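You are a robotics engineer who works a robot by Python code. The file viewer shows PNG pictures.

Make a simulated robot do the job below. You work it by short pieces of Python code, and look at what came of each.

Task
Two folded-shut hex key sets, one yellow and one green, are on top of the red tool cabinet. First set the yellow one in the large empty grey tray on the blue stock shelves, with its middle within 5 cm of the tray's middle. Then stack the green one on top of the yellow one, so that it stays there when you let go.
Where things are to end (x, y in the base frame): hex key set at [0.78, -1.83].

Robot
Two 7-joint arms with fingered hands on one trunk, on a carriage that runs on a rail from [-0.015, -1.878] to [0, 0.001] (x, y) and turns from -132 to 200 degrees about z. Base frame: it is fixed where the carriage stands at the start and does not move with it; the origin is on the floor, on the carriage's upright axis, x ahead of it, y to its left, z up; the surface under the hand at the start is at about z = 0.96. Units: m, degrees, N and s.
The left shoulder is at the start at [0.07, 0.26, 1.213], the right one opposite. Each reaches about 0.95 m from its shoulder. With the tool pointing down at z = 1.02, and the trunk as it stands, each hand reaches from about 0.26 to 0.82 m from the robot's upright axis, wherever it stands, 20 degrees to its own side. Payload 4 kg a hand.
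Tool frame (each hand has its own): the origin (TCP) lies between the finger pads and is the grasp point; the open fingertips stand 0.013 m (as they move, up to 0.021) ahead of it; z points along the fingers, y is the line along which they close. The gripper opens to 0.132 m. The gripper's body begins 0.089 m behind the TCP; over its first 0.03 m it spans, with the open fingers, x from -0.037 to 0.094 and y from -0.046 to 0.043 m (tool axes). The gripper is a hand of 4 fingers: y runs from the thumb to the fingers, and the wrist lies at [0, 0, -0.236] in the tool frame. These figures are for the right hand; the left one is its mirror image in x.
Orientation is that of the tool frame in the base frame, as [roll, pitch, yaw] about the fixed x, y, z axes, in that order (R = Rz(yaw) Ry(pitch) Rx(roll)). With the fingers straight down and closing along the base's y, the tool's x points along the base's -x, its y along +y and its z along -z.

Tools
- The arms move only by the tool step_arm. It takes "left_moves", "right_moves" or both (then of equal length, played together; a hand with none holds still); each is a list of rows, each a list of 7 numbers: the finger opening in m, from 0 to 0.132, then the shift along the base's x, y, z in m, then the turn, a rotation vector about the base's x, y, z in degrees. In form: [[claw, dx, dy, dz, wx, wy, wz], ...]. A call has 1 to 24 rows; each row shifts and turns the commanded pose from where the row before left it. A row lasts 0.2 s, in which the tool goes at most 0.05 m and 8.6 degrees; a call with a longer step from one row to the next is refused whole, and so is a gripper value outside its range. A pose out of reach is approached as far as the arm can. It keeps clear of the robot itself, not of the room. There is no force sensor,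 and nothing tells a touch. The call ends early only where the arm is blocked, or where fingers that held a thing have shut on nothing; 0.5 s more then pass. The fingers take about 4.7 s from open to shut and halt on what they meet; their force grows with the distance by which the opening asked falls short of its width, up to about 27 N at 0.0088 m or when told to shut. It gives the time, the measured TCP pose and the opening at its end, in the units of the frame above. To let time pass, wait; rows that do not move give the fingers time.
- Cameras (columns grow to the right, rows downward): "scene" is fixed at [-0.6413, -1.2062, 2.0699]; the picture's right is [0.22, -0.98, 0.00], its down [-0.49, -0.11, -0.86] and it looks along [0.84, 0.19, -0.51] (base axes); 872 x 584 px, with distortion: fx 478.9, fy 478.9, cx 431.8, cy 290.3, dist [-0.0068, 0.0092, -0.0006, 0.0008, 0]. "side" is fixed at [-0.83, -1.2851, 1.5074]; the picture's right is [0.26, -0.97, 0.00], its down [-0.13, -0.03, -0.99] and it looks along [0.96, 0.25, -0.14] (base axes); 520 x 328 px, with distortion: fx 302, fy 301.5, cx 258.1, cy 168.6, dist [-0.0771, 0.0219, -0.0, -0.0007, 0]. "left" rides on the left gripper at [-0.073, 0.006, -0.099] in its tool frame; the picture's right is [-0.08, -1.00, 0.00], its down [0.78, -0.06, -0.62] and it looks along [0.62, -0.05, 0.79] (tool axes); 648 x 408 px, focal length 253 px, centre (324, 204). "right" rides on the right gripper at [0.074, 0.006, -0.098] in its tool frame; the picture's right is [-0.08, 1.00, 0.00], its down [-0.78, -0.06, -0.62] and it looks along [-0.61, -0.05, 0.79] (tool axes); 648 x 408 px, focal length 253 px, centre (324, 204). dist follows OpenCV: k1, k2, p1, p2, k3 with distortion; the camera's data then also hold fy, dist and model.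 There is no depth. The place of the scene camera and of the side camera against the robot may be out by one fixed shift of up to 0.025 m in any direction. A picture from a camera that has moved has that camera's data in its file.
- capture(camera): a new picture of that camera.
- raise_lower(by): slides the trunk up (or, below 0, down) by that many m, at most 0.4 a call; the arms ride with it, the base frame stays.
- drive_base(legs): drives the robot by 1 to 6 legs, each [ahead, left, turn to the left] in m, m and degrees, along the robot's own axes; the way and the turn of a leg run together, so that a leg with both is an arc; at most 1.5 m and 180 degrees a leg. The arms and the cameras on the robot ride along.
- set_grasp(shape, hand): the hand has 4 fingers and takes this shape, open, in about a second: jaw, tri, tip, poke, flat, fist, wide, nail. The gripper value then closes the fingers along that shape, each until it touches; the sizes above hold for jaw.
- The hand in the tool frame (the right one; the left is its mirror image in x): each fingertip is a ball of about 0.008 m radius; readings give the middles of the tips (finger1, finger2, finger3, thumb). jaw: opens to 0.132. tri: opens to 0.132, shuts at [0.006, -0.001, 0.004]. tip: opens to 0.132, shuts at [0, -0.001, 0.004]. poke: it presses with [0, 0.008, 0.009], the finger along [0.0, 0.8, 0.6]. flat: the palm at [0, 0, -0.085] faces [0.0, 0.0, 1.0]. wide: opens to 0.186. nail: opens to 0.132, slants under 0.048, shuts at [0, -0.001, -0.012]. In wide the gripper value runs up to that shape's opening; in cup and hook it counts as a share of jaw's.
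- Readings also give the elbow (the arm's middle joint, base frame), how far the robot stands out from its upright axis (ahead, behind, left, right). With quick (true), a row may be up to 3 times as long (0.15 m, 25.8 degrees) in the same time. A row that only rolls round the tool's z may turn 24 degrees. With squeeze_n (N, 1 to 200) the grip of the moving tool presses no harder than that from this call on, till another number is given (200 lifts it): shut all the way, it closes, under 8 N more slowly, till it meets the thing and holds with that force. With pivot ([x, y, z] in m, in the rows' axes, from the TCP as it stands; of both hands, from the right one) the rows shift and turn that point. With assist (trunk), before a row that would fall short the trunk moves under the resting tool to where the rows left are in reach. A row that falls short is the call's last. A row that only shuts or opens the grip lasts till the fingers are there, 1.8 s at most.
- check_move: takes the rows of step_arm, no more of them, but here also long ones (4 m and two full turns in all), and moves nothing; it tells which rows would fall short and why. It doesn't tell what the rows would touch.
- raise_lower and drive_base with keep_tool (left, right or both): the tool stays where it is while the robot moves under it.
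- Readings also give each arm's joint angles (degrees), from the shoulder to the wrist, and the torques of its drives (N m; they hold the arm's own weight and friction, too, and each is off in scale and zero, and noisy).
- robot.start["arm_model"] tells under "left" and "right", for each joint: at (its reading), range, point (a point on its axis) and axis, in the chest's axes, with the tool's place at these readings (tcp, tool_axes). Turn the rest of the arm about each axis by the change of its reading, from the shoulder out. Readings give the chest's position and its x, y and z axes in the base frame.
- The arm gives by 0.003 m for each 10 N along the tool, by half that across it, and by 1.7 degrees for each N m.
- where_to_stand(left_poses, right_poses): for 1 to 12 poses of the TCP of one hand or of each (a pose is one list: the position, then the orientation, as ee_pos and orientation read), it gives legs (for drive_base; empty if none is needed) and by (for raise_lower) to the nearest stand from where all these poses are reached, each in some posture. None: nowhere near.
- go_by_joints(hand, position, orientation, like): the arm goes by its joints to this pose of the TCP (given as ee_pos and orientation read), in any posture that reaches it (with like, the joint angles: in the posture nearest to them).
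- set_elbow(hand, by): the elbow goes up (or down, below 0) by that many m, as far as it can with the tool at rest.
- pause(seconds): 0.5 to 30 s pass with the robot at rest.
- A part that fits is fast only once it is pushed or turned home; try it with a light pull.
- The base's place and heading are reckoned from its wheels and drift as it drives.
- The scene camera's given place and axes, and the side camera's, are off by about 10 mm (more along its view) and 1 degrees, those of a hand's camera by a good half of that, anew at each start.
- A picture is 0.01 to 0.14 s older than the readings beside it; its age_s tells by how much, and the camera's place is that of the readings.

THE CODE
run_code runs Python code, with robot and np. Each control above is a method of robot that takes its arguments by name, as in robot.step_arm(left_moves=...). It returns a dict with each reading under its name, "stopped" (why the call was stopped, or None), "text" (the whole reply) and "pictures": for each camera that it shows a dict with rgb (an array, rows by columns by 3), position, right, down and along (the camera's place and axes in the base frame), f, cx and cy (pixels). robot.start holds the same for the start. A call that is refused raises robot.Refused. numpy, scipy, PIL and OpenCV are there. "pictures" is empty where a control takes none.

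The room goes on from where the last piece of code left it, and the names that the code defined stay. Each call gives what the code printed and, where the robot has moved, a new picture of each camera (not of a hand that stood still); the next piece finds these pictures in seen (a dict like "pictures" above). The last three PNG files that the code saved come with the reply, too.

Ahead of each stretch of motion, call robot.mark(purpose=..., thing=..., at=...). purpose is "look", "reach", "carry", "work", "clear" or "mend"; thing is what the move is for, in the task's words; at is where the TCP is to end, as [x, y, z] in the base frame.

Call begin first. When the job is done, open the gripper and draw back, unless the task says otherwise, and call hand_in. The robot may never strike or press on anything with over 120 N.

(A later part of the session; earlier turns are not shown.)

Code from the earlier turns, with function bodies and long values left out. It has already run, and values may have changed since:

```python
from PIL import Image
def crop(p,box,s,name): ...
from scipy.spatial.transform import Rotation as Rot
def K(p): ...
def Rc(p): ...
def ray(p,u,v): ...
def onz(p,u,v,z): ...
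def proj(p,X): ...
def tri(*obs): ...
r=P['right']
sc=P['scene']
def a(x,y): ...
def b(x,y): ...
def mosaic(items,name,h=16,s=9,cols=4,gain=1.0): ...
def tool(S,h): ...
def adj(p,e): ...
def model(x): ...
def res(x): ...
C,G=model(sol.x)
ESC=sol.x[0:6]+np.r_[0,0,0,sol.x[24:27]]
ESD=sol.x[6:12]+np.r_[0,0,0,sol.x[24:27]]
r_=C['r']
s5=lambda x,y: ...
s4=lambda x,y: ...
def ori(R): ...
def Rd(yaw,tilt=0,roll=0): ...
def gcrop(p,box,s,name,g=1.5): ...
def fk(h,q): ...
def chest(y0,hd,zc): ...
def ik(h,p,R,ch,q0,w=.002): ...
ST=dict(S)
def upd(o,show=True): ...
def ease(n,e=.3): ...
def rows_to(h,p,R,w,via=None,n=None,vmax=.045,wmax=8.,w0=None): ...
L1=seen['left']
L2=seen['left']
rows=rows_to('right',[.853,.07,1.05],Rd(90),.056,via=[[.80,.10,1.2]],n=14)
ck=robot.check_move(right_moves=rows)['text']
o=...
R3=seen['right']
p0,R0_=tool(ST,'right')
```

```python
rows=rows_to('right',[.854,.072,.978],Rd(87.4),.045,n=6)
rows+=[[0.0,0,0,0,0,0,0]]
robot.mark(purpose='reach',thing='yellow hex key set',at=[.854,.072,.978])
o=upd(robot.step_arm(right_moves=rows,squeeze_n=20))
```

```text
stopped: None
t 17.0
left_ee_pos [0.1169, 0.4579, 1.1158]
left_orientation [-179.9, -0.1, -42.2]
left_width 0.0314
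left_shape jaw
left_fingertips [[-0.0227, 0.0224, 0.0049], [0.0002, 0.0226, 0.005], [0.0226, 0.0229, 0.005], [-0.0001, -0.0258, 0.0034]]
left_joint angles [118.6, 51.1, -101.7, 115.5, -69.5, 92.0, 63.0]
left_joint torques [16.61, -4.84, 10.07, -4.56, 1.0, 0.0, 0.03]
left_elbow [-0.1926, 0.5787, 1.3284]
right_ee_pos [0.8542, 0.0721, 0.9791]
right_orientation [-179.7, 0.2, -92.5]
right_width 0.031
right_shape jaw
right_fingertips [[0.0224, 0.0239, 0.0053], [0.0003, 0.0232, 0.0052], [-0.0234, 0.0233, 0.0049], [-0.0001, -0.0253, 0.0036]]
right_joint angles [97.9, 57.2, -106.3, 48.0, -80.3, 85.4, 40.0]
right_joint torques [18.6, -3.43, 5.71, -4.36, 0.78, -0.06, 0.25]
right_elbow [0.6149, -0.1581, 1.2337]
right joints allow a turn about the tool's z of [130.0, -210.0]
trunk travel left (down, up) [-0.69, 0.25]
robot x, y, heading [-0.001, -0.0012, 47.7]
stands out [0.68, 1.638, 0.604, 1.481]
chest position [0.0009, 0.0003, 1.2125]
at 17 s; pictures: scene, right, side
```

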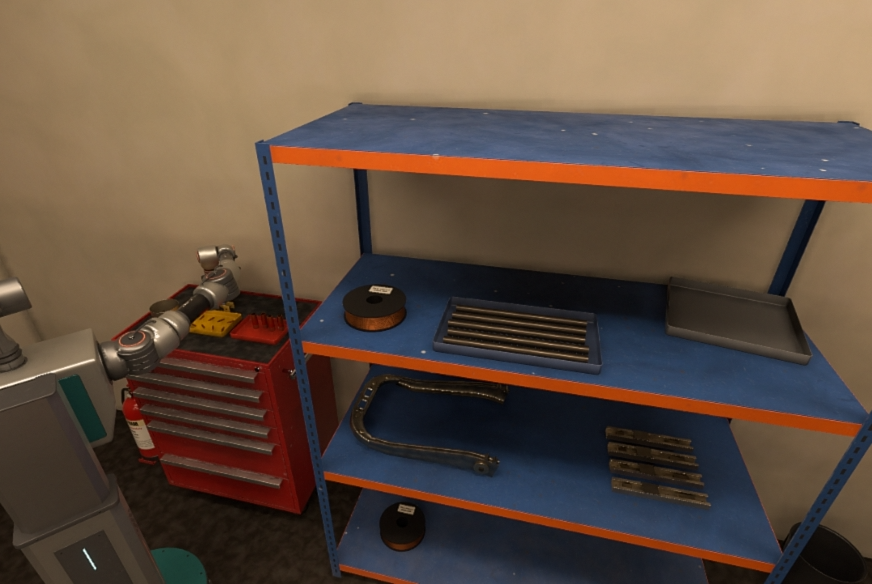

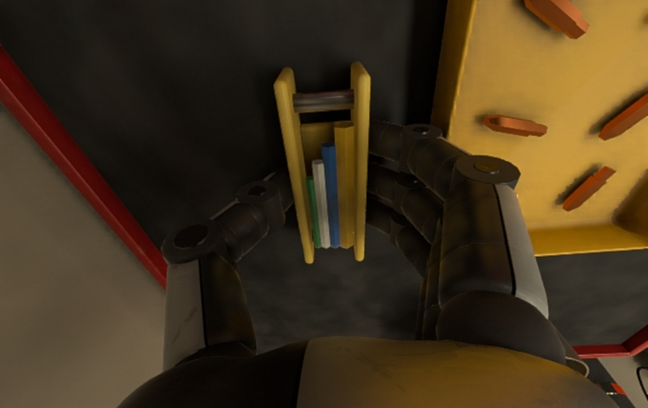

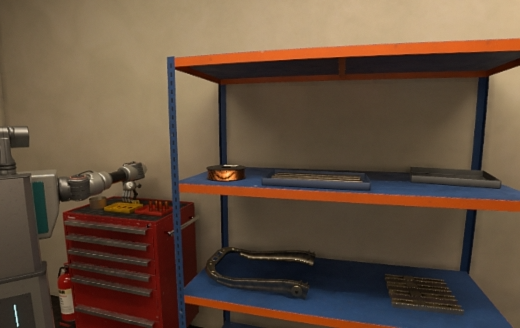

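```python
R4=seen['right']; STR4=dict(ST)
def armpts(h,p,ch,sw=20):
    c,Rc_=ch;sg=1 if h=='left' else -1
    s=c+Rc_@[.07,.261*sg,0];w=np.array(p)+[0,0,.236];d=np.linalg.norm(w-s);u=(w-s)/d
    l1,l2=.374,.333
    if d>.70: return None
    a1=(l1*l1-l2*l2+d*d)/(2*d);rr=np.sqrt(l1*l1-a1*a1)
    side=np.cross([0,0,1],u)*sg;side/=np.linalg.norm(side);up=np.cross(u,side)*sg
    e=s+u*a1+rr*(side*np.cos(np.radians(sw))+up*np.sin(np.radians(sw)))
    return s,e,w,d
boxes=dict(postL=([.378,-.577,0],[.422,-.533,1.8]),postR=([.368,-2.04,0],[.412,-1.996,1.8]),top=([.37,-2.04,1.75],[1.0,-.53,1.8]),mid=([.37,-2.04,1.185],[1.0,-.53,1.265]),spool=([.43,-.87,1.2],[.66,-.64,1.31]))
def spheres(s,e,w,p):
    o=[(s,.085),(e,.08),(w,.07)]
    o+=[(s+(e-s)*t,.065) for t in np.linspace(0,1,9)]+[(e+(w-e)*t,.055) for t in np.linspace(0,1,9)]
    o+=[(np.array(p)+[0,0,.12],.1),(np.array(p)+[0,0,.045],.065)]
    return o
def clear(sp):
    return min((float(np.linalg.norm(np.maximum(0,np.maximum(np.array(lo)-c,c-np.array(hi))))-rr),k) for c,rr in sp for k,(lo,hi) in boxes.items())
T=np.array([.775,-1.825,1.25])
for h,hs,ys in (('right',range(0,61,10),(-1.3,-1.35,-1.4,-1.45,-1.5)),('left',range(-80,-19,10),(-1.4,-1.5,-1.6,-1.7,-1.8,-1.87))):
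    for y0 in ys:
        out=[]
        for hd in hs:
            A=armpts(h,T,chest(y0,hd,1.45))
            out.append(f'{hd}: --' if A is None else f'{hd}: d{A[3]:.3f} c{clear(spheres(*A[:3],T+[0,0,.2]))[0]:.3f}')
        print(h,y0,' | '.join(out))
for pc in ([.45,-.05],[.5,-.05],[.55,-.1],[.6,-.1],[.6,-.2],[.68,-.15],[.7,-.25]):
    out=[]
    for hd in (90,100,110,120):
        ch=chest(-.5,hd,1.45);p=ch[0]+ch[1]@[*pc,-.1];A=armpts('right',p,ch)
        out.append(round(max(c[0]+rr for c,rr in spheres(*A[:3],p)),3))
    print(pc,out,'radius',round(max(np.linalg.norm((c-ch[0])[:2])+rr for c,rr in spheres(*A[:3],p)),3))
```

```text
right -1.3 0: -- | 10: -- | 20: -- | 30: d0.683 c0.080 | 40: d0.676 c0.080 | 50: d0.680 c0.080 | 60: d0.695 c0.080
right -1.35 0: -- | 10: -- | 20: d0.681 c0.080 | 30: d0.660 c0.080 | 40: d0.650 c0.080 | 50: d0.651 c0.080 | 60: d0.664 c0.080
right -1.4 0: -- | 10: d0.697 c0.080 | 20: d0.664 c0.080 | 30: d0.640 c0.074 | 40: d0.627 c0.080 | 50: d0.625 c0.080 | 60: d0.635 c0.080
right -1.45 0: -- | 10: d0.686 c0.076 | 20: d0.651 c0.043 | 30: d0.624 c0.035 | 40: d0.608 c0.042 | 50: d0.602 c0.061 | 60: d0.609 c0.080
right -1.5 0: -- | 10: d0.678 c0.041 | 20: d0.641 c0.013 | 30: d0.612 c0.006 | 40: d0.592 c0.010 | 50: d0.583 c0.024 | 60: d0.586 c0.048
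left -1.4 -80: d0.656 c0.080 | -70: d0.685 c0.080 | -60: -- | -50: -- | -40: -- | -30: -- | -20: --
left -1.5 -80: d0.600 c0.080 | -70: d0.625 c0.080 | -60: d0.659 c0.080 | -50: d0.699 c0.080 | -40: -- | -30: -- | -20: --
left -1.6 -80: d0.557 c0.080 | -70: d0.576 c0.080 | -60: d0.605 c0.080 | -50: d0.641 c0.080 | -40: d0.683 c0.080 | -30: -- | -20: --
left -1.7 -80: d0.530 c0.080 | -70: d0.541 c0.080 | -60: d0.564 c0.080 | -50: d0.595 c0.080 | -40: d0.634 c0.080 | -30: d0.677 c0.080 | -20: --
left -1.8 -80: d0.521 c0.080 | -70: d0.524 c0.080 | -60: d0.538 c0.080 | -50: d0.563 c0.080 | -40: d0.597 c0.080 | -30: d0.637 c0.080 | -20: d0.681 c0.080
left -1.87 -80: d0.526 c0.068 | -70: d0.522 c0.080 | -60: d0.531 c0.080 | -50: d0.551 c0.080 | -40: d0.580 c0.080 | -30: d0.617 c0.080 | -20: d0.660 c0.080
[0.45, -0.05] [np.float64(0.451), np.float64(0.379), np.float64(0.302), np.float64(0.272)] radius 0.618
[0.5, -0.05] [np.float64(0.44), np.float64(0.367), np.float64(0.302), np.float64(0.272)] radius 0.616
[0.55, -0.1] [np.float64(0.465), np.float64(0.392), np.float64(0.31), np.float64(0.272)] radius 0.659
[0.6, -0.1] [np.float64(0.442), np.float64(0.367), np.float64(0.302), np.float64(0.272)] radius 0.708
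[0.6, -0.2] [np.float64(0.512), np.float64(0.442), np.float64(0.361), np.float64(0.272)] radius 0.732
[0.68, -0.15] [np.float64(0.423), np.float64(0.346), np.float64(0.302), np.float64(0.272)] radius 0.796
[0.7, -0.25] [np.float64(0.467), np.float64(0.392), np.float64(0.307), np.float64(0.272)] radius 0.843
at 17 s; pictures: none, as the robot has not moved
```

```python
tg=[.565,.324,1.115]
rows=rows_to('right',tg,Rd(101),0.0,via=[[.856,.072,1.07],[.856,.072,1.13],[.82,.10,1.12]],vmax=.045)
# keep the turn out of the first rows, while the set is still beside the bit tray
tot=np.sum([x[4:] for x in rows],axis=0);f=np.r_[np.zeros(3),ease(len(rows)-3)]
rows=[x[:4]+list(map(float,tot*k)) for x,k in zip(rows,f)]
print(np.array(ST['right_ee_pos'])+np.cumsum([x[1:4] for x in rows],axis=0))
ck=robot.check_move(right_moves=rows)['text'];print(ck)
robot.mark(purpose='carry',thing='yellow hex key set',at=tg)
if ck.startswith('every row'): o=upd(robot.step_arm(right_moves=rows))
```

```text
[[0.8544 0.0721 0.9873]
 [0.8547 0.0722 1.0109]
 [0.8536 0.0734 1.0465]
 [0.8435 0.0822 1.0866]
 [0.815  0.1065 1.1088]
 [0.7818 0.135  1.1156]
 [0.7483 0.164  1.1176]
 [0.7148 0.193  1.118 ]
 [0.6813 0.2221 1.1176]
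 [0.648  0.2513 1.1169]
 [0.6157 0.2795 1.1161]
 [0.5889 0.303  1.1155]
 [0.5712 0.3186 1.1151]
 [0.565  0.324  1.115 ]]
every row is in reach
right fingertips at the last pose, as now bent (base frame): [[0.546, 0.296, 1.109], [0.541, 0.319, 1.109], [0.538, 0.342, 1.109], [0.589, 0.328, 1.111]]
stopped: None
t 20.2
left_ee_pos [0.1171, 0.4579, 1.1158]
left_orientation [-179.9, -0.1, -42.2]
left_width 0.0314
left_shape jaw
left_fingertips [[-0.0227, 0.0224, 0.0049], [0.0002, 0.0226, 0.005], [0.0226, 0.0229, 0.005], [-0.0001, -0.0258, 0.0034]]
left_joint angles [118.6, 51.1, -101.8, 115.5, -69.6, 92.0, 63.0]
left_joint torques [16.16, -4.68, 10.22, -4.95, 0.92, -0.07, 0.13]
left_elbow [-0.1937, 0.5764, 1.3268]
right_ee_pos [0.563, 0.3241, 1.1123]
right_orientation [-179.8, 0.1, -79.0]
right_width 0.0313
right_shape jaw
right_fingertips [[0.0224, 0.0239, 0.0053], [0.0, 0.0232, 0.0057], [-0.0234, 0.0233, 0.0049], [-0.0001, -0.0253, 0.0036]]
right_joint angles [109.1, 32.2, -100.8, 72.2, -74.6, 94.6, 75.8]
right_joint torques [23.79, -1.26, 7.58, -5.83, 0.89, -0.12, 0.21]
right_elbow [0.5789, -0.0075, 1.3165]
right joints allow a turn about the tool's z of [100.0, -240.0]
trunk travel left (down, up) [-0.69, 0.25]
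robot x, y, heading [-0.001, -0.0012, 47.7]
stands out [0.707, 1.638, 0.604, 1.481]
chest position [0.0005, -0.0009, 1.2121]
at 20 s; pictures: scene, right, side
```

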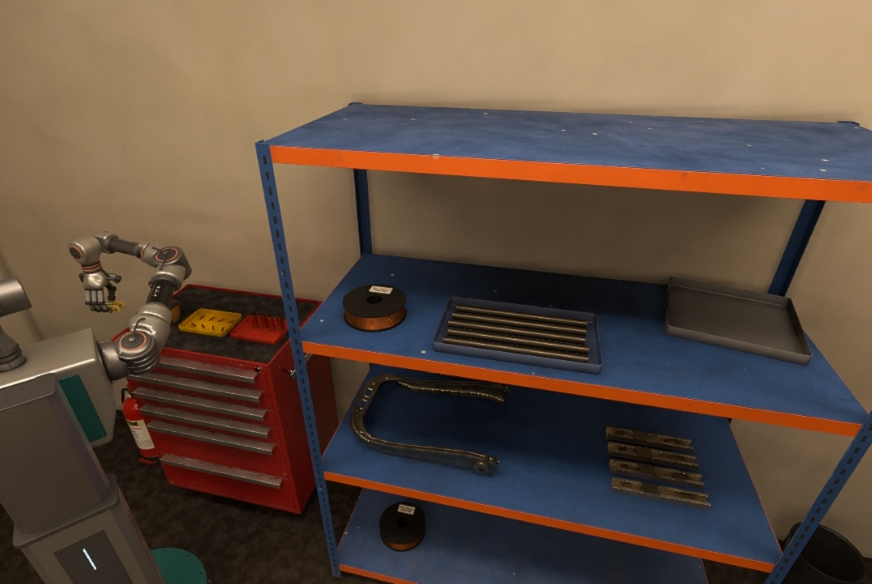

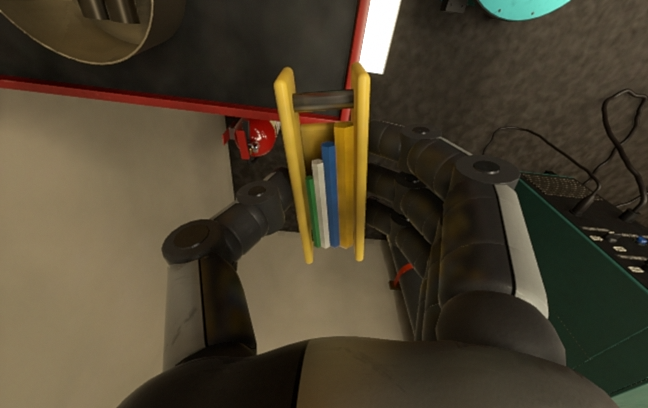

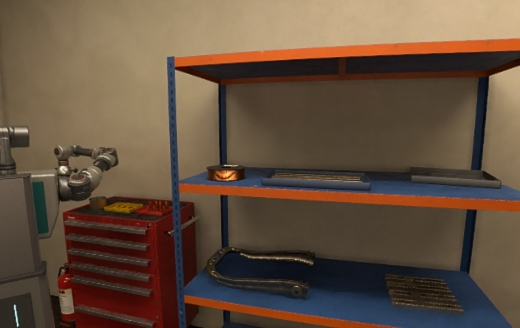

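```python
robot.mark(purpose='carry',thing='yellow and green hex key sets',at=[.78,-1.83,1.25])
o=upd(robot.raise_lower(by=.24),False);print(o['stopped'],o['chest position'])
hd=np.radians(116);d=np.array([-.011,-1.37])
legs=[[0,0,116-ST['robot x, y, heading'][2]],[float(d@[np.cos(hd),np.sin(hd)]),float(d@[-np.sin(hd),np.cos(hd)]),0]]
print(legs)
if o['stopped'] is None: o=upd(robot.drive_base(legs=legs))
```

```text
None [-0.0004, -0.0018, 1.4521]
[[0, 0, 68.3], [-1.226525760815179, 0.6104552056103271, 0]]
stopped: None
t 34.0
left_ee_pos [-0.3976, -1.0977, 1.3579]
left_orientation [-179.8, -0.1, 26.8]
left_width 0.0316
left_shape jaw
left_fingertips [[-0.0227, 0.0224, 0.0049], [0.0002, 0.0226, 0.005], [0.0226, 0.0229, 0.005], [-0.0001, -0.0258, 0.0034]]
left_joint angles [118.7, 51.1, -101.9, 115.5, -69.6, 91.9, 63.0]
left_joint torques [15.98, -4.43, 10.06, -3.97, 1.0, -0.14, 0.1]
left_elbow [-0.6213, -1.3439, 1.5698]
right_ee_pos [-0.113, -0.7293, 1.3538]
right_orientation [-179.9, 0.0, -9.9]
right_width 0.0314
right_shape jaw
right_fingertips [[0.0234, 0.0235, 0.0049], [0.0, 0.0232, 0.0057], [-0.0234, 0.0233, 0.0049], [-0.0001, -0.0253, 0.0036]]
right_joint angles [109.0, 32.3, -100.5, 72.2, -74.8, 94.7, 75.8]
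right_joint torques [23.53, -1.36, 7.04, -5.45, 0.77, -0.13, 0.25]
right_elbow [0.2029, -0.8314, 1.553]
trunk travel left (down, up) [-0.929, 0.011]
robot x, y, heading [-0.0117, -1.3706, 117.0]
stands out [1.462, 0.693, 0.605, 0.834]
chest position [-0.01, -1.3723, 1.452]
at 34 s; pictures: scene, right, left, side
```

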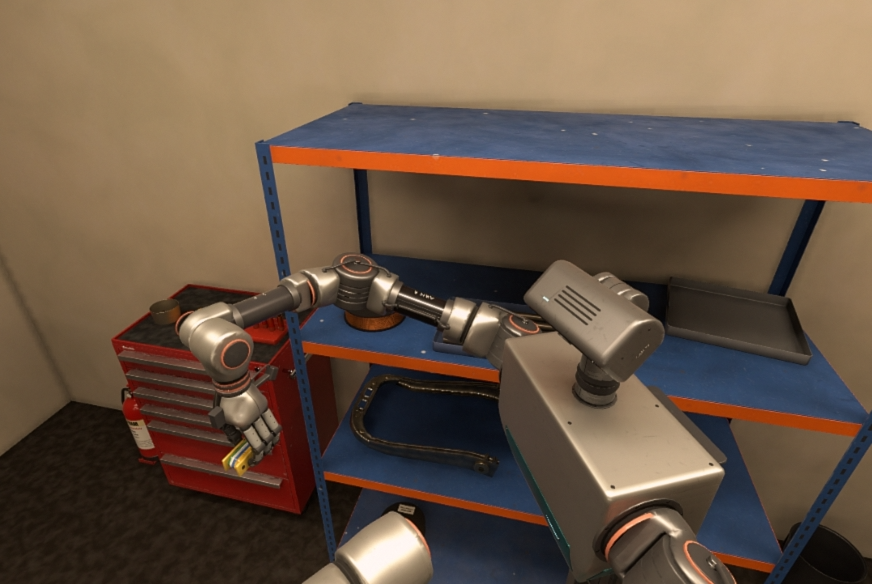

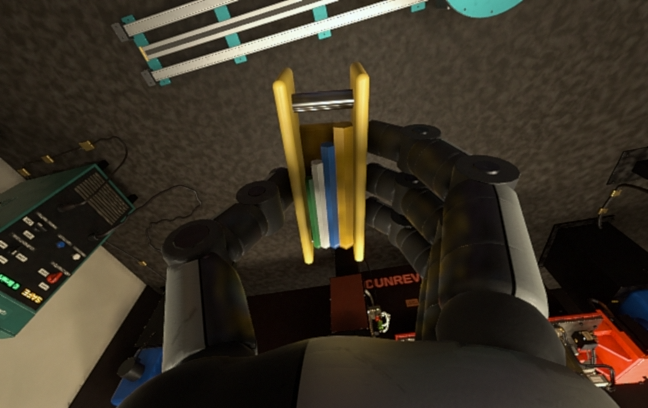

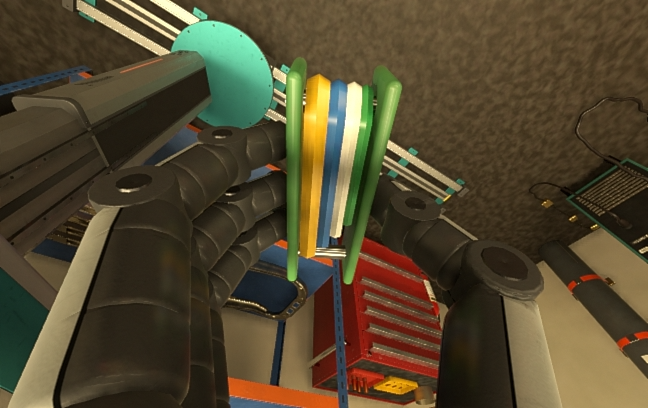

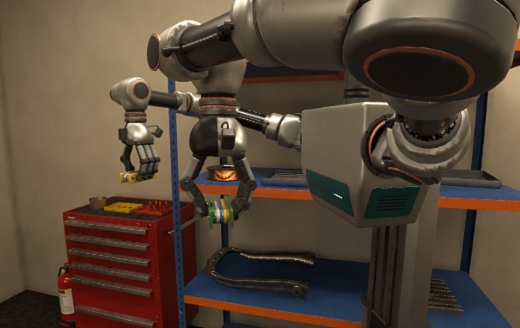

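```python
SC5=seen['scene'];SD5=seen['side'];ST5=dict(ST)
def tipcheck(St,pics,name,hands=('left','right'),ks=(0,2,3)):
    it=[]
    for h in hands:
        p0,R0_=tool(St,h)
        for k in ks:
            X=p0+R0_@np.array(St[h+'_fingertips'][k])
            for c in pics:
                u,v=proj(c,X)[0]
                if 0<u<c['rgb'].shape[1] and 0<v<c['rgb'].shape[0]: it.append((c,u,v,h+str(k)))
    mosaic(it,name,h=24,s=6,gain=1.4)
tipcheck(ST,(adj(SC5,ESC),adj(SD5,ESD)),'a.png')
gcrop(SD5,(185,175,260,240),12,'b.png',1.3)
gcrop(SC5,(205,405,295,485),10,'c.png',1.3)
c0=np.array(ST['chest position'])
for dh in range(0,-100,-10):
    Rz=Rot.from_euler('z',dh,degrees=True).as_matrix();out=[]
    for h,sg in (('left',1),('right',-1)):
        f=lambda X:c0+Rz@(np.array(X)-c0)
        p=f(ST[h+'_ee_pos']);s=f(c0+Rot.from_euler('z',117,degrees=True).apply([.07,.261*sg,0]))
        out.append(clear(spheres(s,f(ST[h+'_elbow']),p+[0,0,.236],p)))
    print(117+dh,out)
```

```text
117 [(0.5859193505399662, 'mid'), (0.17401966272563202, 'mid')]
107 [(0.5914237079063234, 'mid'), (0.1312988460519396, 'top')]
97 [(0.5842692969232508, 'mid'), (0.11700000000000006, 'top')]
87 [(0.5163115609287434, 'mid'), (0.11700000000000006, 'top')]
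77 [(0.443816077455617, 'mid'), (0.07296636778343502, 'spool')]
67 [(0.36979821519098566, 'mid'), (0.025405815790607217, 'spool')]
57 [(0.2977628729796462, 'mid'), (0.06257698476264939, 'spool')]
47 [(0.22448335775843387, 'mid'), (0.06879999999999992, 'mid')]
37 [(0.15928146349140374, 'mid'), (0.06879999999999992, 'mid')]
27 [(0.10856719160025613, 'mid'), (0.06879999999999992, 'mid')]
at 34 s; pictures: a.png, b.png, c.png
```

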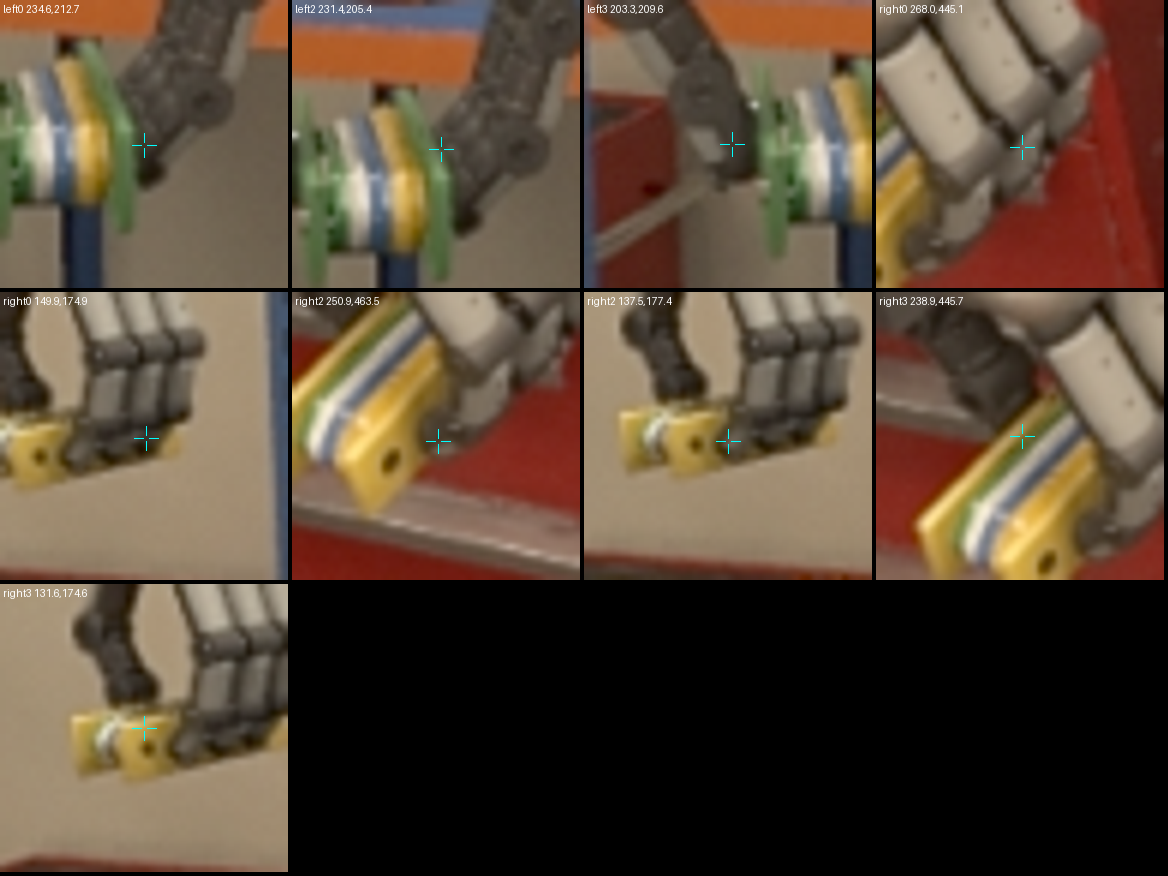

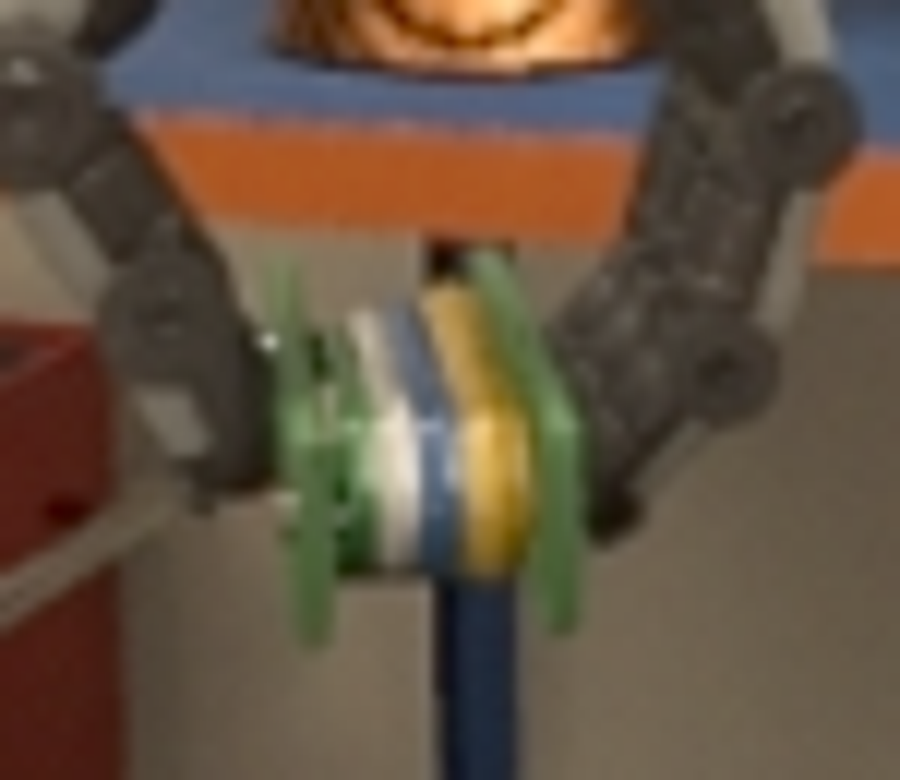

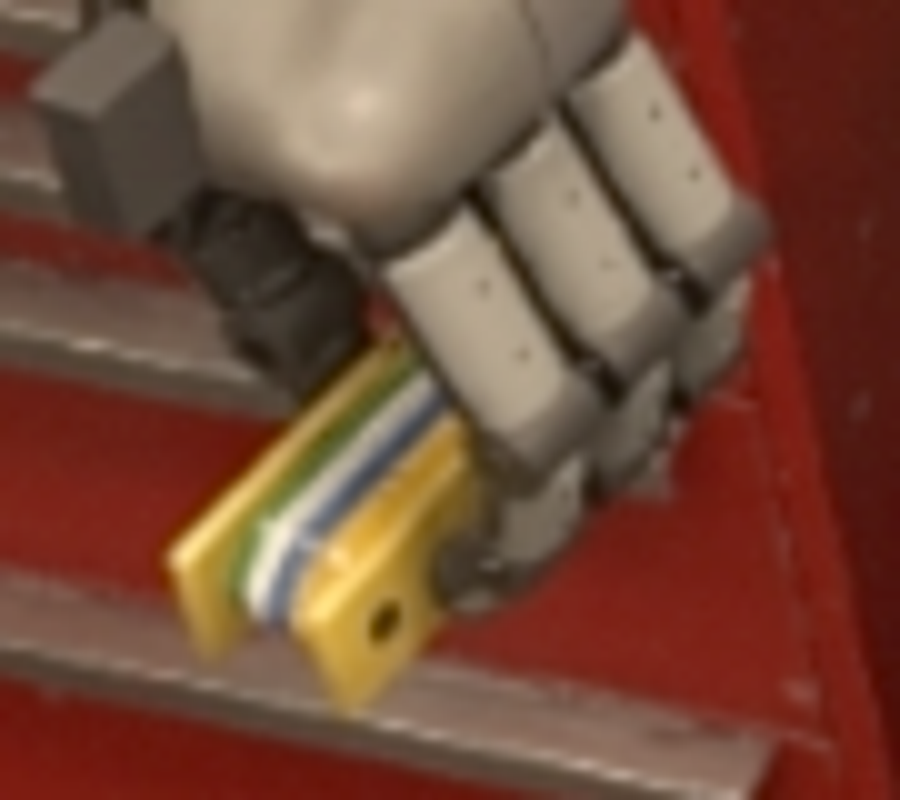

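```python
sp=tri((C['sc'],374,299),(C['sd'],226,167.5));print('spool top',sp)
assert sp[0][2]<1.305
robot.mark(purpose='carry',thing='yellow hex key set',at=[.78,-1.828,1.251])
o=upd(robot.drive_base(legs=[[0,0,-91]]))
R6=o['pictures']['right'];L6=o['pictures']['left'];ST6=dict(ST);SC6=o['pictures']['scene'];SD6=o['pictures']['side']
tg=[.78,-1.828,1.305]
rows=rows_to('right',tg,Rd(78.5),0.0,via=[[.76,-1.76,1.355]])
ck=robot.check_move(right_moves=rows)['text'];print(len(rows),ck)
if o['stopped'] is None and ck.startswith('every row'): o=upd(robot.step_arm(right_moves=rows))
```

```text
spool top (array([ 0.5741, -0.7361,  1.2793]), [0.0005683266040297364, 0.0005683266040297217])
stopped: None
t 38.4
left_ee_pos [0.2663, -0.9859, 1.3559]
left_orientation [-179.8, -0.1, -63.6]
left_width 0.0316
left_shape jaw
left_fingertips [[-0.0227, 0.0224, 0.0049], [0.0002, 0.0226, 0.005], [0.0226, 0.0229, 0.005], [-0.0001, -0.0258, 0.0034]]
left_joint angles [118.7, 51.1, -101.9, 115.5, -69.6, 91.9, 63.0]
left_joint torques [16.27, -4.62, 9.97, -4.63, 1.0, -0.11, 0.17]
left_elbow [0.0233, -0.7612, 1.5699]
right_ee_pos [0.6339, -1.2764, 1.3532]
right_orientation [-179.9, 0.0, -100.4]
right_width 0.0314
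right_shape jaw
right_fingertips [[0.0234, 0.0235, 0.0049], [0.0, 0.0232, 0.0057], [-0.0234, 0.0233, 0.0049], [-0.0001, -0.0253, 0.0036]]
right_joint angles [109.0, 32.3, -100.5, 72.2, -74.8, 94.6, 75.8]
right_joint torques [23.66, -1.77, 7.32, -5.96, 0.8, -0.06, 0.23]
right_elbow [0.5279, -1.592, 1.553]
trunk travel left (down, up) [-0.929, 0.011]
robot x, y, heading [-0.0136, -1.3719, 26.4]
stands out [0.819, 0.431, 1.469, 0.696]
chest position [-0.0109, -1.3702, 1.4525]
Traceback (most recent call last):
  File "code19", line 6, in <module>
    R6=o['pictures']['right'];L6=o['pictures']['left'];ST6=dict(ST);SC6=o['pictures']['scene'];SD6=o['pictures']['side']
       ~~~~~~~~~~~~~^^^^^^^^^
KeyError: 'right'
at 38 s; pictures: scene, right, left, side
```

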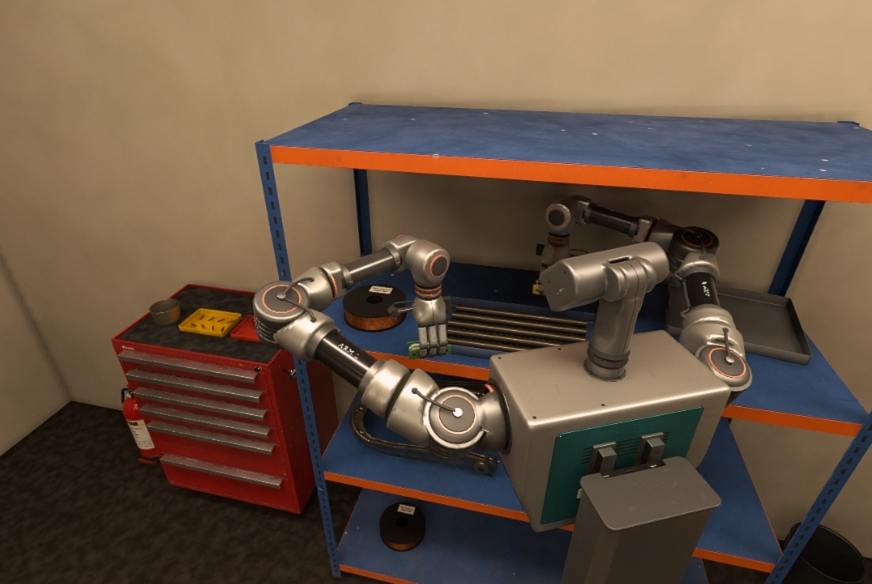

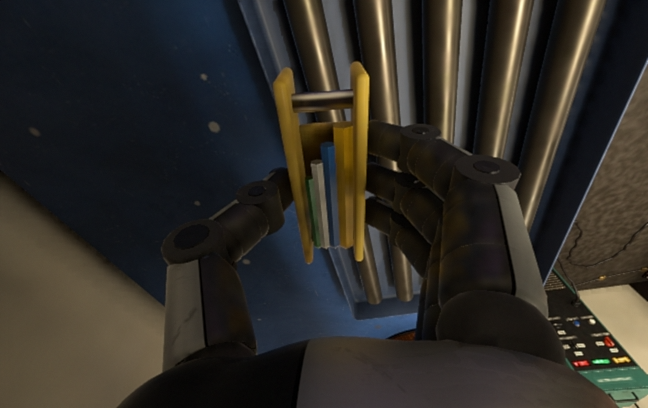

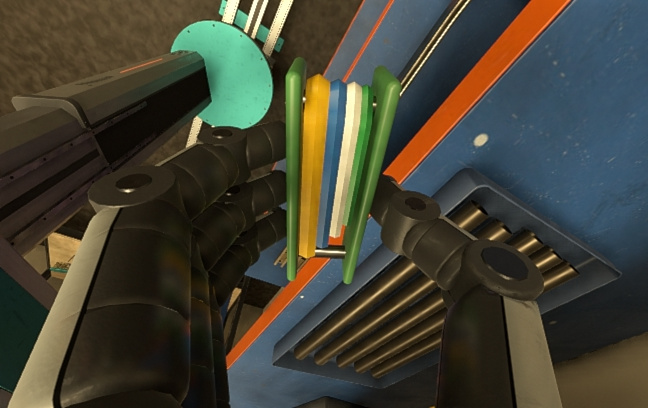

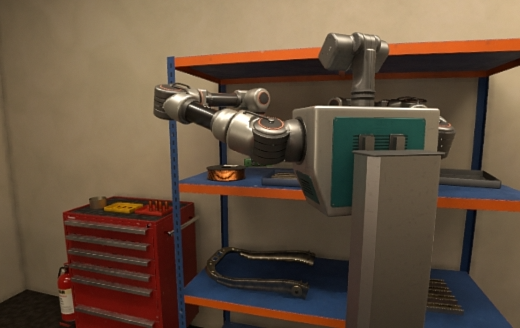

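```python
R6=seen['right'];L6=seen['left'];ST6=dict(ST);SC6=seen['scene'];SD6=seen['side']
tg=[.78,-1.828,1.305]
rows=rows_to('right',tg,Rd(78.5),0.0,via=[[.77,-1.78,1.355]])
ch=chest(-1.372,26.4,1.452)
print([round(clear(spheres(*armpts('right',p,ch)[:3],p+[0,0,.03]))[0],3) for p in np.array(ST['right_ee_pos'])+np.cumsum([x[1:4] for x in rows],axis=0)])
ck=robot.check_move(right_moves=rows)['text'];print(len(rows),ck)
robot.mark(purpose='carry',thing='yellow hex key set',at=[.78,-1.828,1.251])
if ck.startswith('every row'): o=upd(robot.step_arm(right_moves=rows))
```

```text
[0.074, 0.072, 0.071, 0.07, 0.069, 0.069, 0.07, 0.072, 0.075, 0.079, 0.084, 0.084, 0.078, 0.071, 0.063, 0.054, 0.05]
17 every row is in reach
right fingertips at the last pose, as now bent (base frame): [[0.752, -1.846, 1.3], [0.756, -1.824, 1.3], [0.761, -1.801, 1.3], [0.804, -1.834, 1.302]]
stopped: stopped in row 11 (right hand): the held thing left the tool; the commanded pose is now the measured one
t 40.9
left_ee_pos [0.2679, -0.9886, 1.3567]
left_orientation [-179.8, 0.0, -63.6]
left_width 0.0316
left_shape jaw
left_fingertips [[-0.0227, 0.0224, 0.0049], [0.0002, 0.0226, 0.005], [0.0226, 0.0229, 0.005], [-0.0001, -0.0258, 0.0034]]
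left_joint angles [118.7, 51.1, -101.9, 115.5, -69.5, 91.9, 63.0]
left_joint torques [15.98, -5.09, 9.58, -5.53, 0.99, 0.02, 0.21]
left_elbow [0.0233, -0.7612, 1.5699]
right_ee_pos [0.7319, -1.6478, 1.3448]
right_orientation [179.9, 0.3, -101.4]
right_width 0.0115
right_shape jaw
right_fingertips [[0.0227, 0.0143, 0.0045], [-0.0003, 0.0137, 0.0048], [-0.0239, 0.013, 0.0052], [0.001, -0.0112, 0.002]]
right_joint angles [113.2, 69.1, -101.9, 67.5, -85.9, 102.1, 35.5]
right_joint torques [15.52, -10.71, 6.6, -3.27, 0.67, -0.14, 0.23]
right_elbow [0.4539, -1.8108, 1.5097]
right joints allow a turn about the tool's z of [130.0, -200.0]
trunk travel left (down, up) [-0.929, 0.011]
robot x, y, heading [-0.0136, -1.3719, 26.4]
stands out [0.819, 0.431, 1.469, 0.696]
chest position [-0.0113, -1.3725, 1.4517]
stopped in row 11 (right hand) the held thing left the tool; the commanded pose is now the measured one
at 41 s; pictures: scene, right, side
```

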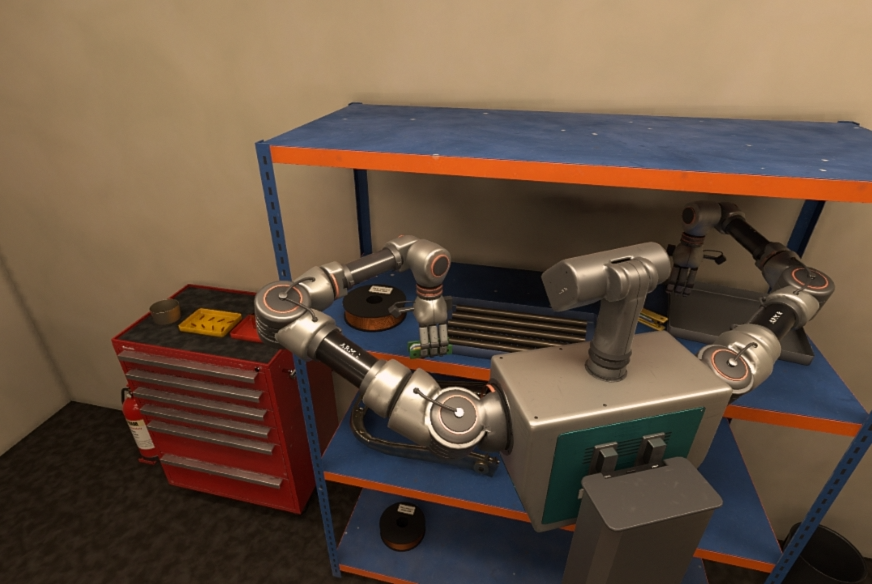

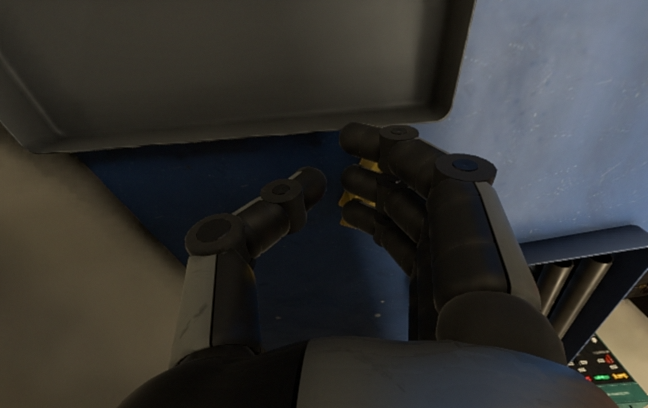

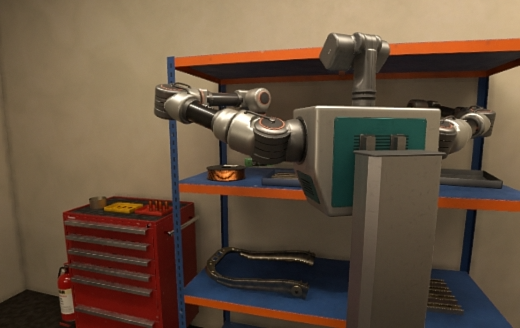

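```python
R7=seen['right'];ST7=dict(ST);SC7=seen['scene'];SD7=seen['side']
gcrop(SC7,(620,285,700,345),14,'a.png',1.6)
gcrop(R7,(290,120,430,250),8,'b.png',1.9)
c7=adj(SC7,ESC)
for q in [(640,311),(668,318),(664,326),(640,319)]: print(q,onz(c7,*q,1.253))
for q in [(338,202),(341,223),(360,160),(380,172)]: print(q,onz(R7,*q,1.253-.012))
ims=[gcrop(p,(230,50,430,280),2,'c.png',1.6) for p in (R4,R6)]
M=Image.new('RGB',(800,460));M.paste(ims[0],(0,0));M.paste(ims[1],(400,0));M.save('c.png')
```

```text
(640, 311) [ 0.7326 -1.5553  1.253 ]
(668, 318) [ 0.7094 -1.6331  1.253 ]
(664, 326) [ 0.6603 -1.6131  1.253 ]
(640, 319) [ 0.6844 -1.5488  1.253 ]
(338, 202) [ 0.742  -1.5619  1.241 ]
(341, 223) [ 0.7458 -1.5328  1.241 ]
(360, 160) [ 0.7114 -1.6033  1.241 ]
(380, 172) [ 0.6958 -1.5858  1.241 ]
at 41 s; pictures: a.png, b.png, c.png
```

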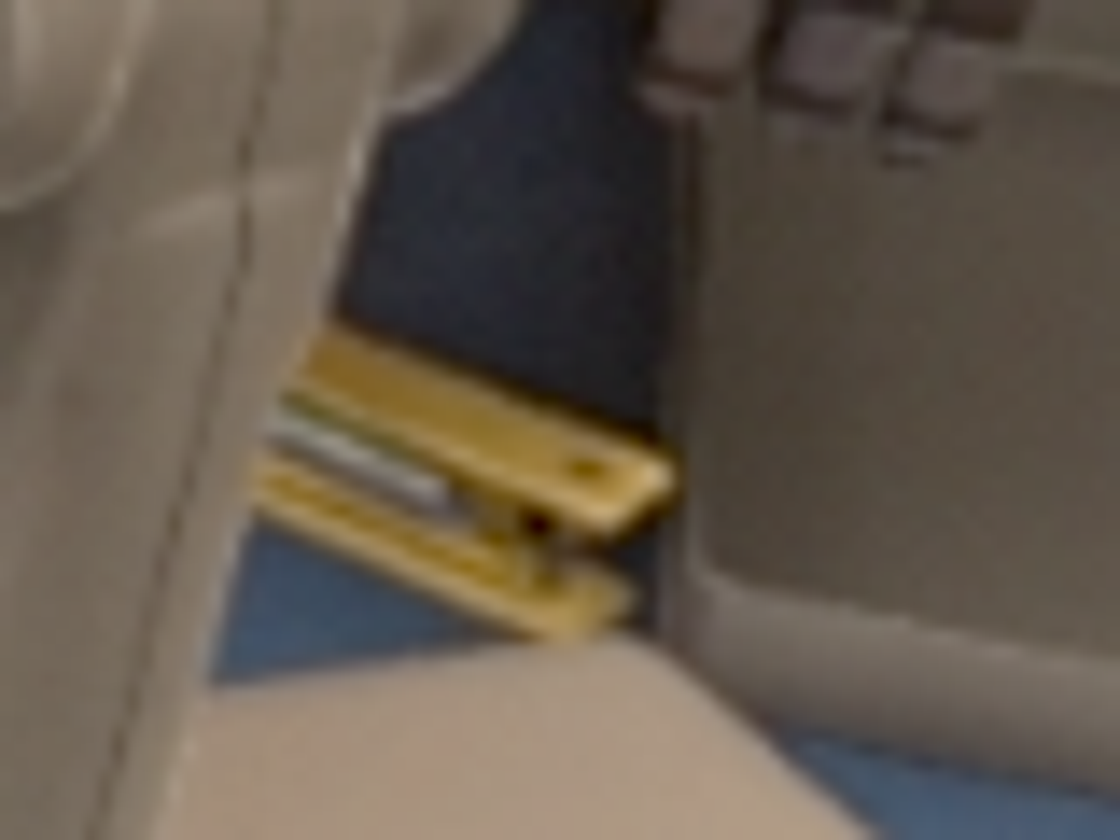

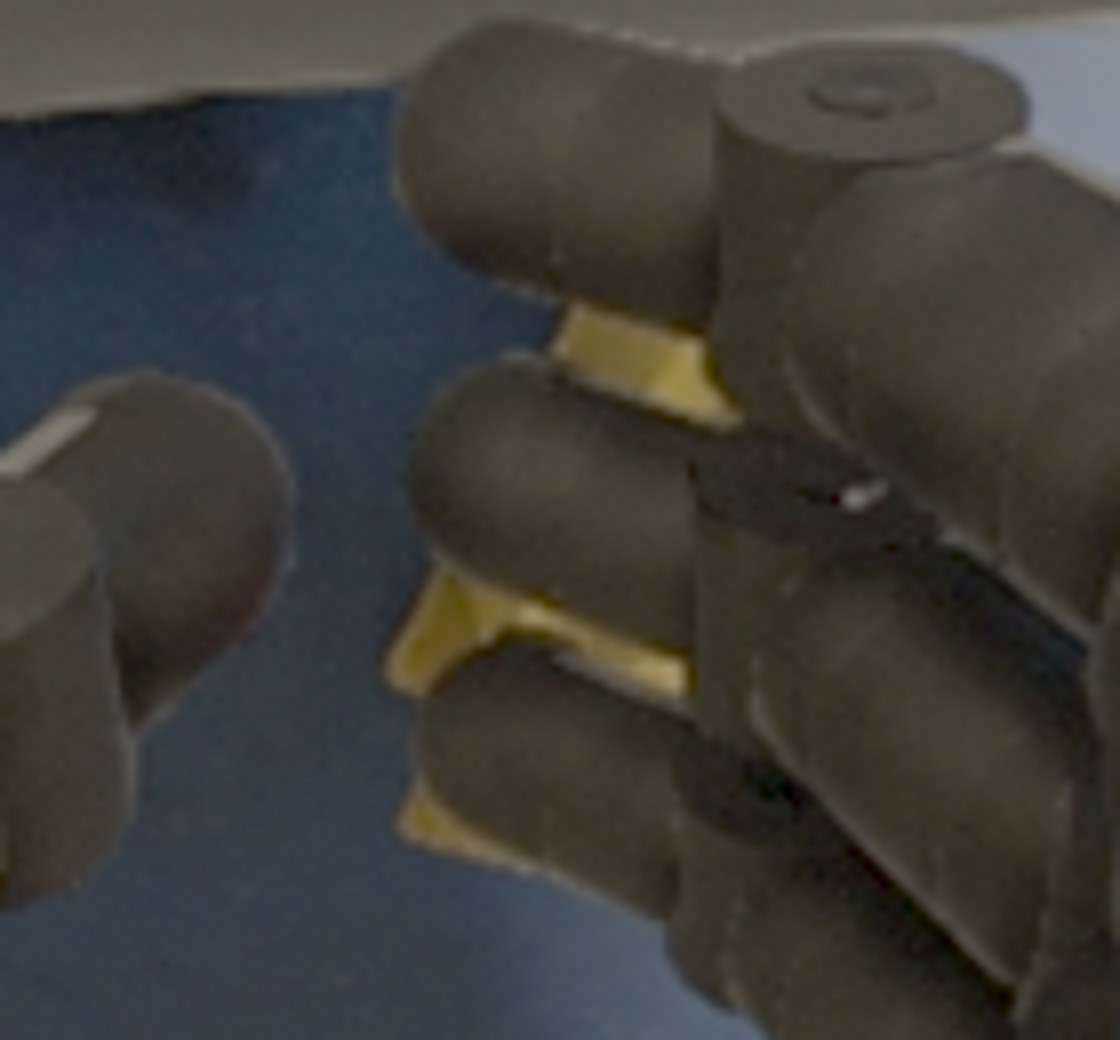

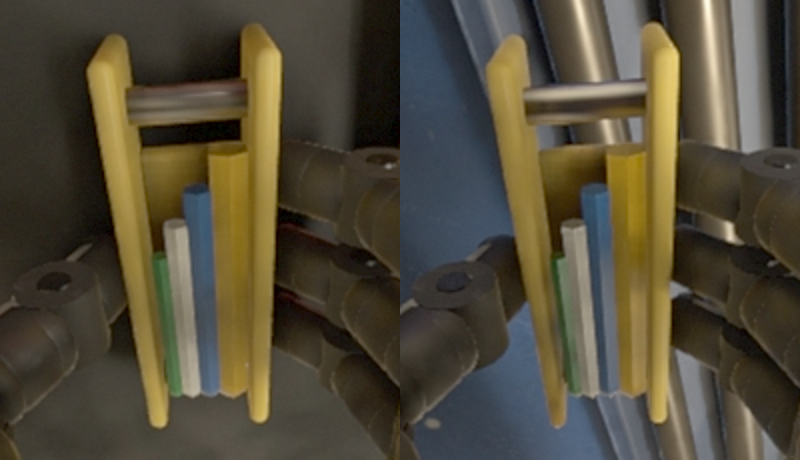

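```python
print('yellow tops');Y=[tri((R3,*p),(R4,*q)) for p,q in [((298.5,57),(282,85)),((349.5,55.5),(362.5,79)),((309.5,196),(309,260.5)),((346,195),(359.3,258.5))]]
for y in Y: print(y)
print('green tops');Gn=[tri((L1,*p),(L2,*q)) for p,q in [((301.5,44.5),(291.5,76)),((362.5,51.5),(392.5,85)),((296.5,203.5),(291,279)),((337.7,206.5),(347.3,281.5))]]
for y in Gn: print(y)
print('key tips',tri((L1,308.3,184.3),(L2,307,258.3)),tri((L1,319.3,175.5),(L2,322,248.6)),tri((L1,328.3,166.5),(L2,334.6,238)))
print('bottom corners',tri((L1,304.5,39),(L2,299,59.5)),tri((L1,357.5,45),(L2,378.5,67)))
s14=lambda x,y:(620+x/14-.5,285+y/14-.5);s8=lambda x,y:(290+x/8-.5,120+y/8-.5)
for q in [(680,465),(605,535),(335,322),(290,385)]: print('top',onz(c7,*s14(*q),1.261))
for q in [(565,645),(250,508),(640,600)]: print('bot',onz(c7,*s14(*q),1.230))
def hadj(p,St,h,d):
    q=dict(p);q['position']=p['position']+tool(St,h)[1]@np.array(d);return q
DR=[.0017,-.0025,-.010]
r7=hadj(R7,ST7,'right',DR)
print('hand',onz(r7,*s8(385,675),1.231),onz(r7,*s8(397,828),1.261),onz(r7,*s8(565,320),1.231))
print('tray rim',[onz(r7,*q,1.261) for q in [(440,122),(330,131),(200,142),(45,153),(476,0),(452,108),(0,122)]])
print('tray rim scene',[onz(c7,*a(*q)[1:],1.261) for q in [(155,135),(132,374)]])
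gcrop(SC7,(640,250,872,450),4,'a.png',1.5);gcrop(sc,(640,250,872,450),4,'b.png',1.5)
```

```text
yellow tops
(array([0.863 , 0.0187, 0.9806]), [0.0022298724414467905, 0.002229872441446828])
(array([0.8374, 0.0134, 1.0179]), [0.0005291615406079498, 0.0005291615406080805])
(array([0.8686, 0.1176, 0.9805]), [0.0013910119164965678, 0.001391011916496648])
(array([0.8387, 0.1175, 0.9823]), [0.0012519338353238652, 0.0012519338353238494])
green tops
(array([0.5979, 0.0856, 0.9869]), [0.00047542056657580054, 0.00047542056657575295])
(array([0.6281, 0.0772, 0.9953]), [0.0005619220101577163, 0.0005619220101575206])
(array([ 0.5674, -0.0109,  0.9931]), [0.0006008461806920191, 0.0006008461806923055])
(array([ 0.5972, -0.0202,  0.9932]), [0.0006821481583505633, 0.0006821481583504282])
key tips (array([0.5805, 0.0037, 0.9929]), [0.0006888138473594327, 0.0006888138473596273]) (array([0.5898, 0.0093, 0.9931]), [0.0006189928162116023, 0.0006189928162117355]) (array([0.5973, 0.0146, 0.9926]), [0.000585449041535039, 0.0005854490415351469])
bottom corners (array([0.5973, 0.0854, 0.9524]), [0.0006508700681660536, 0.0006508700681659187]) (array([0.6283, 0.0774, 0.9688]), [0.0006159697126345957, 0.0006159697126345242])
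top [ 0.6977 -1.6293  1.261 ]
top [ 0.665  -1.6085  1.261 ]
top [ 0.7429 -1.5652  1.261 ]
top [ 0.7129 -1.5516  1.261 ]
bot [ 0.6687 -1.6081  1.23  ]
bot [ 0.71   -1.5492  1.23  ]
bot [ 0.6907 -1.6271  1.23  ]
hand [ 0.7481 -1.5463  1.231 ] [ 0.7482 -1.5447  1.261 ] [ 0.7132 -1.5947  1.231 ]
tray rim [array([ 0.6476, -1.6269,  1.261 ]), array([ 0.7317, -1.6432,  1.261 ]), array([ 0.8365, -1.6631,  1.261 ]), array([ 0.9676, -1.6899,  1.261 ]), array([ 0.627 , -1.6979,  1.261 ]), array([ 0.6389, -1.6356,  1.261 ]), array([ 0.9766, -1.72  ,  1.261 ])]
tray rim scene [array([ 0.9819, -1.6885,  1.261 ]), array([ 0.6581, -1.6162,  1.261 ])]
at 41 s; pictures: a.png, b.png
```

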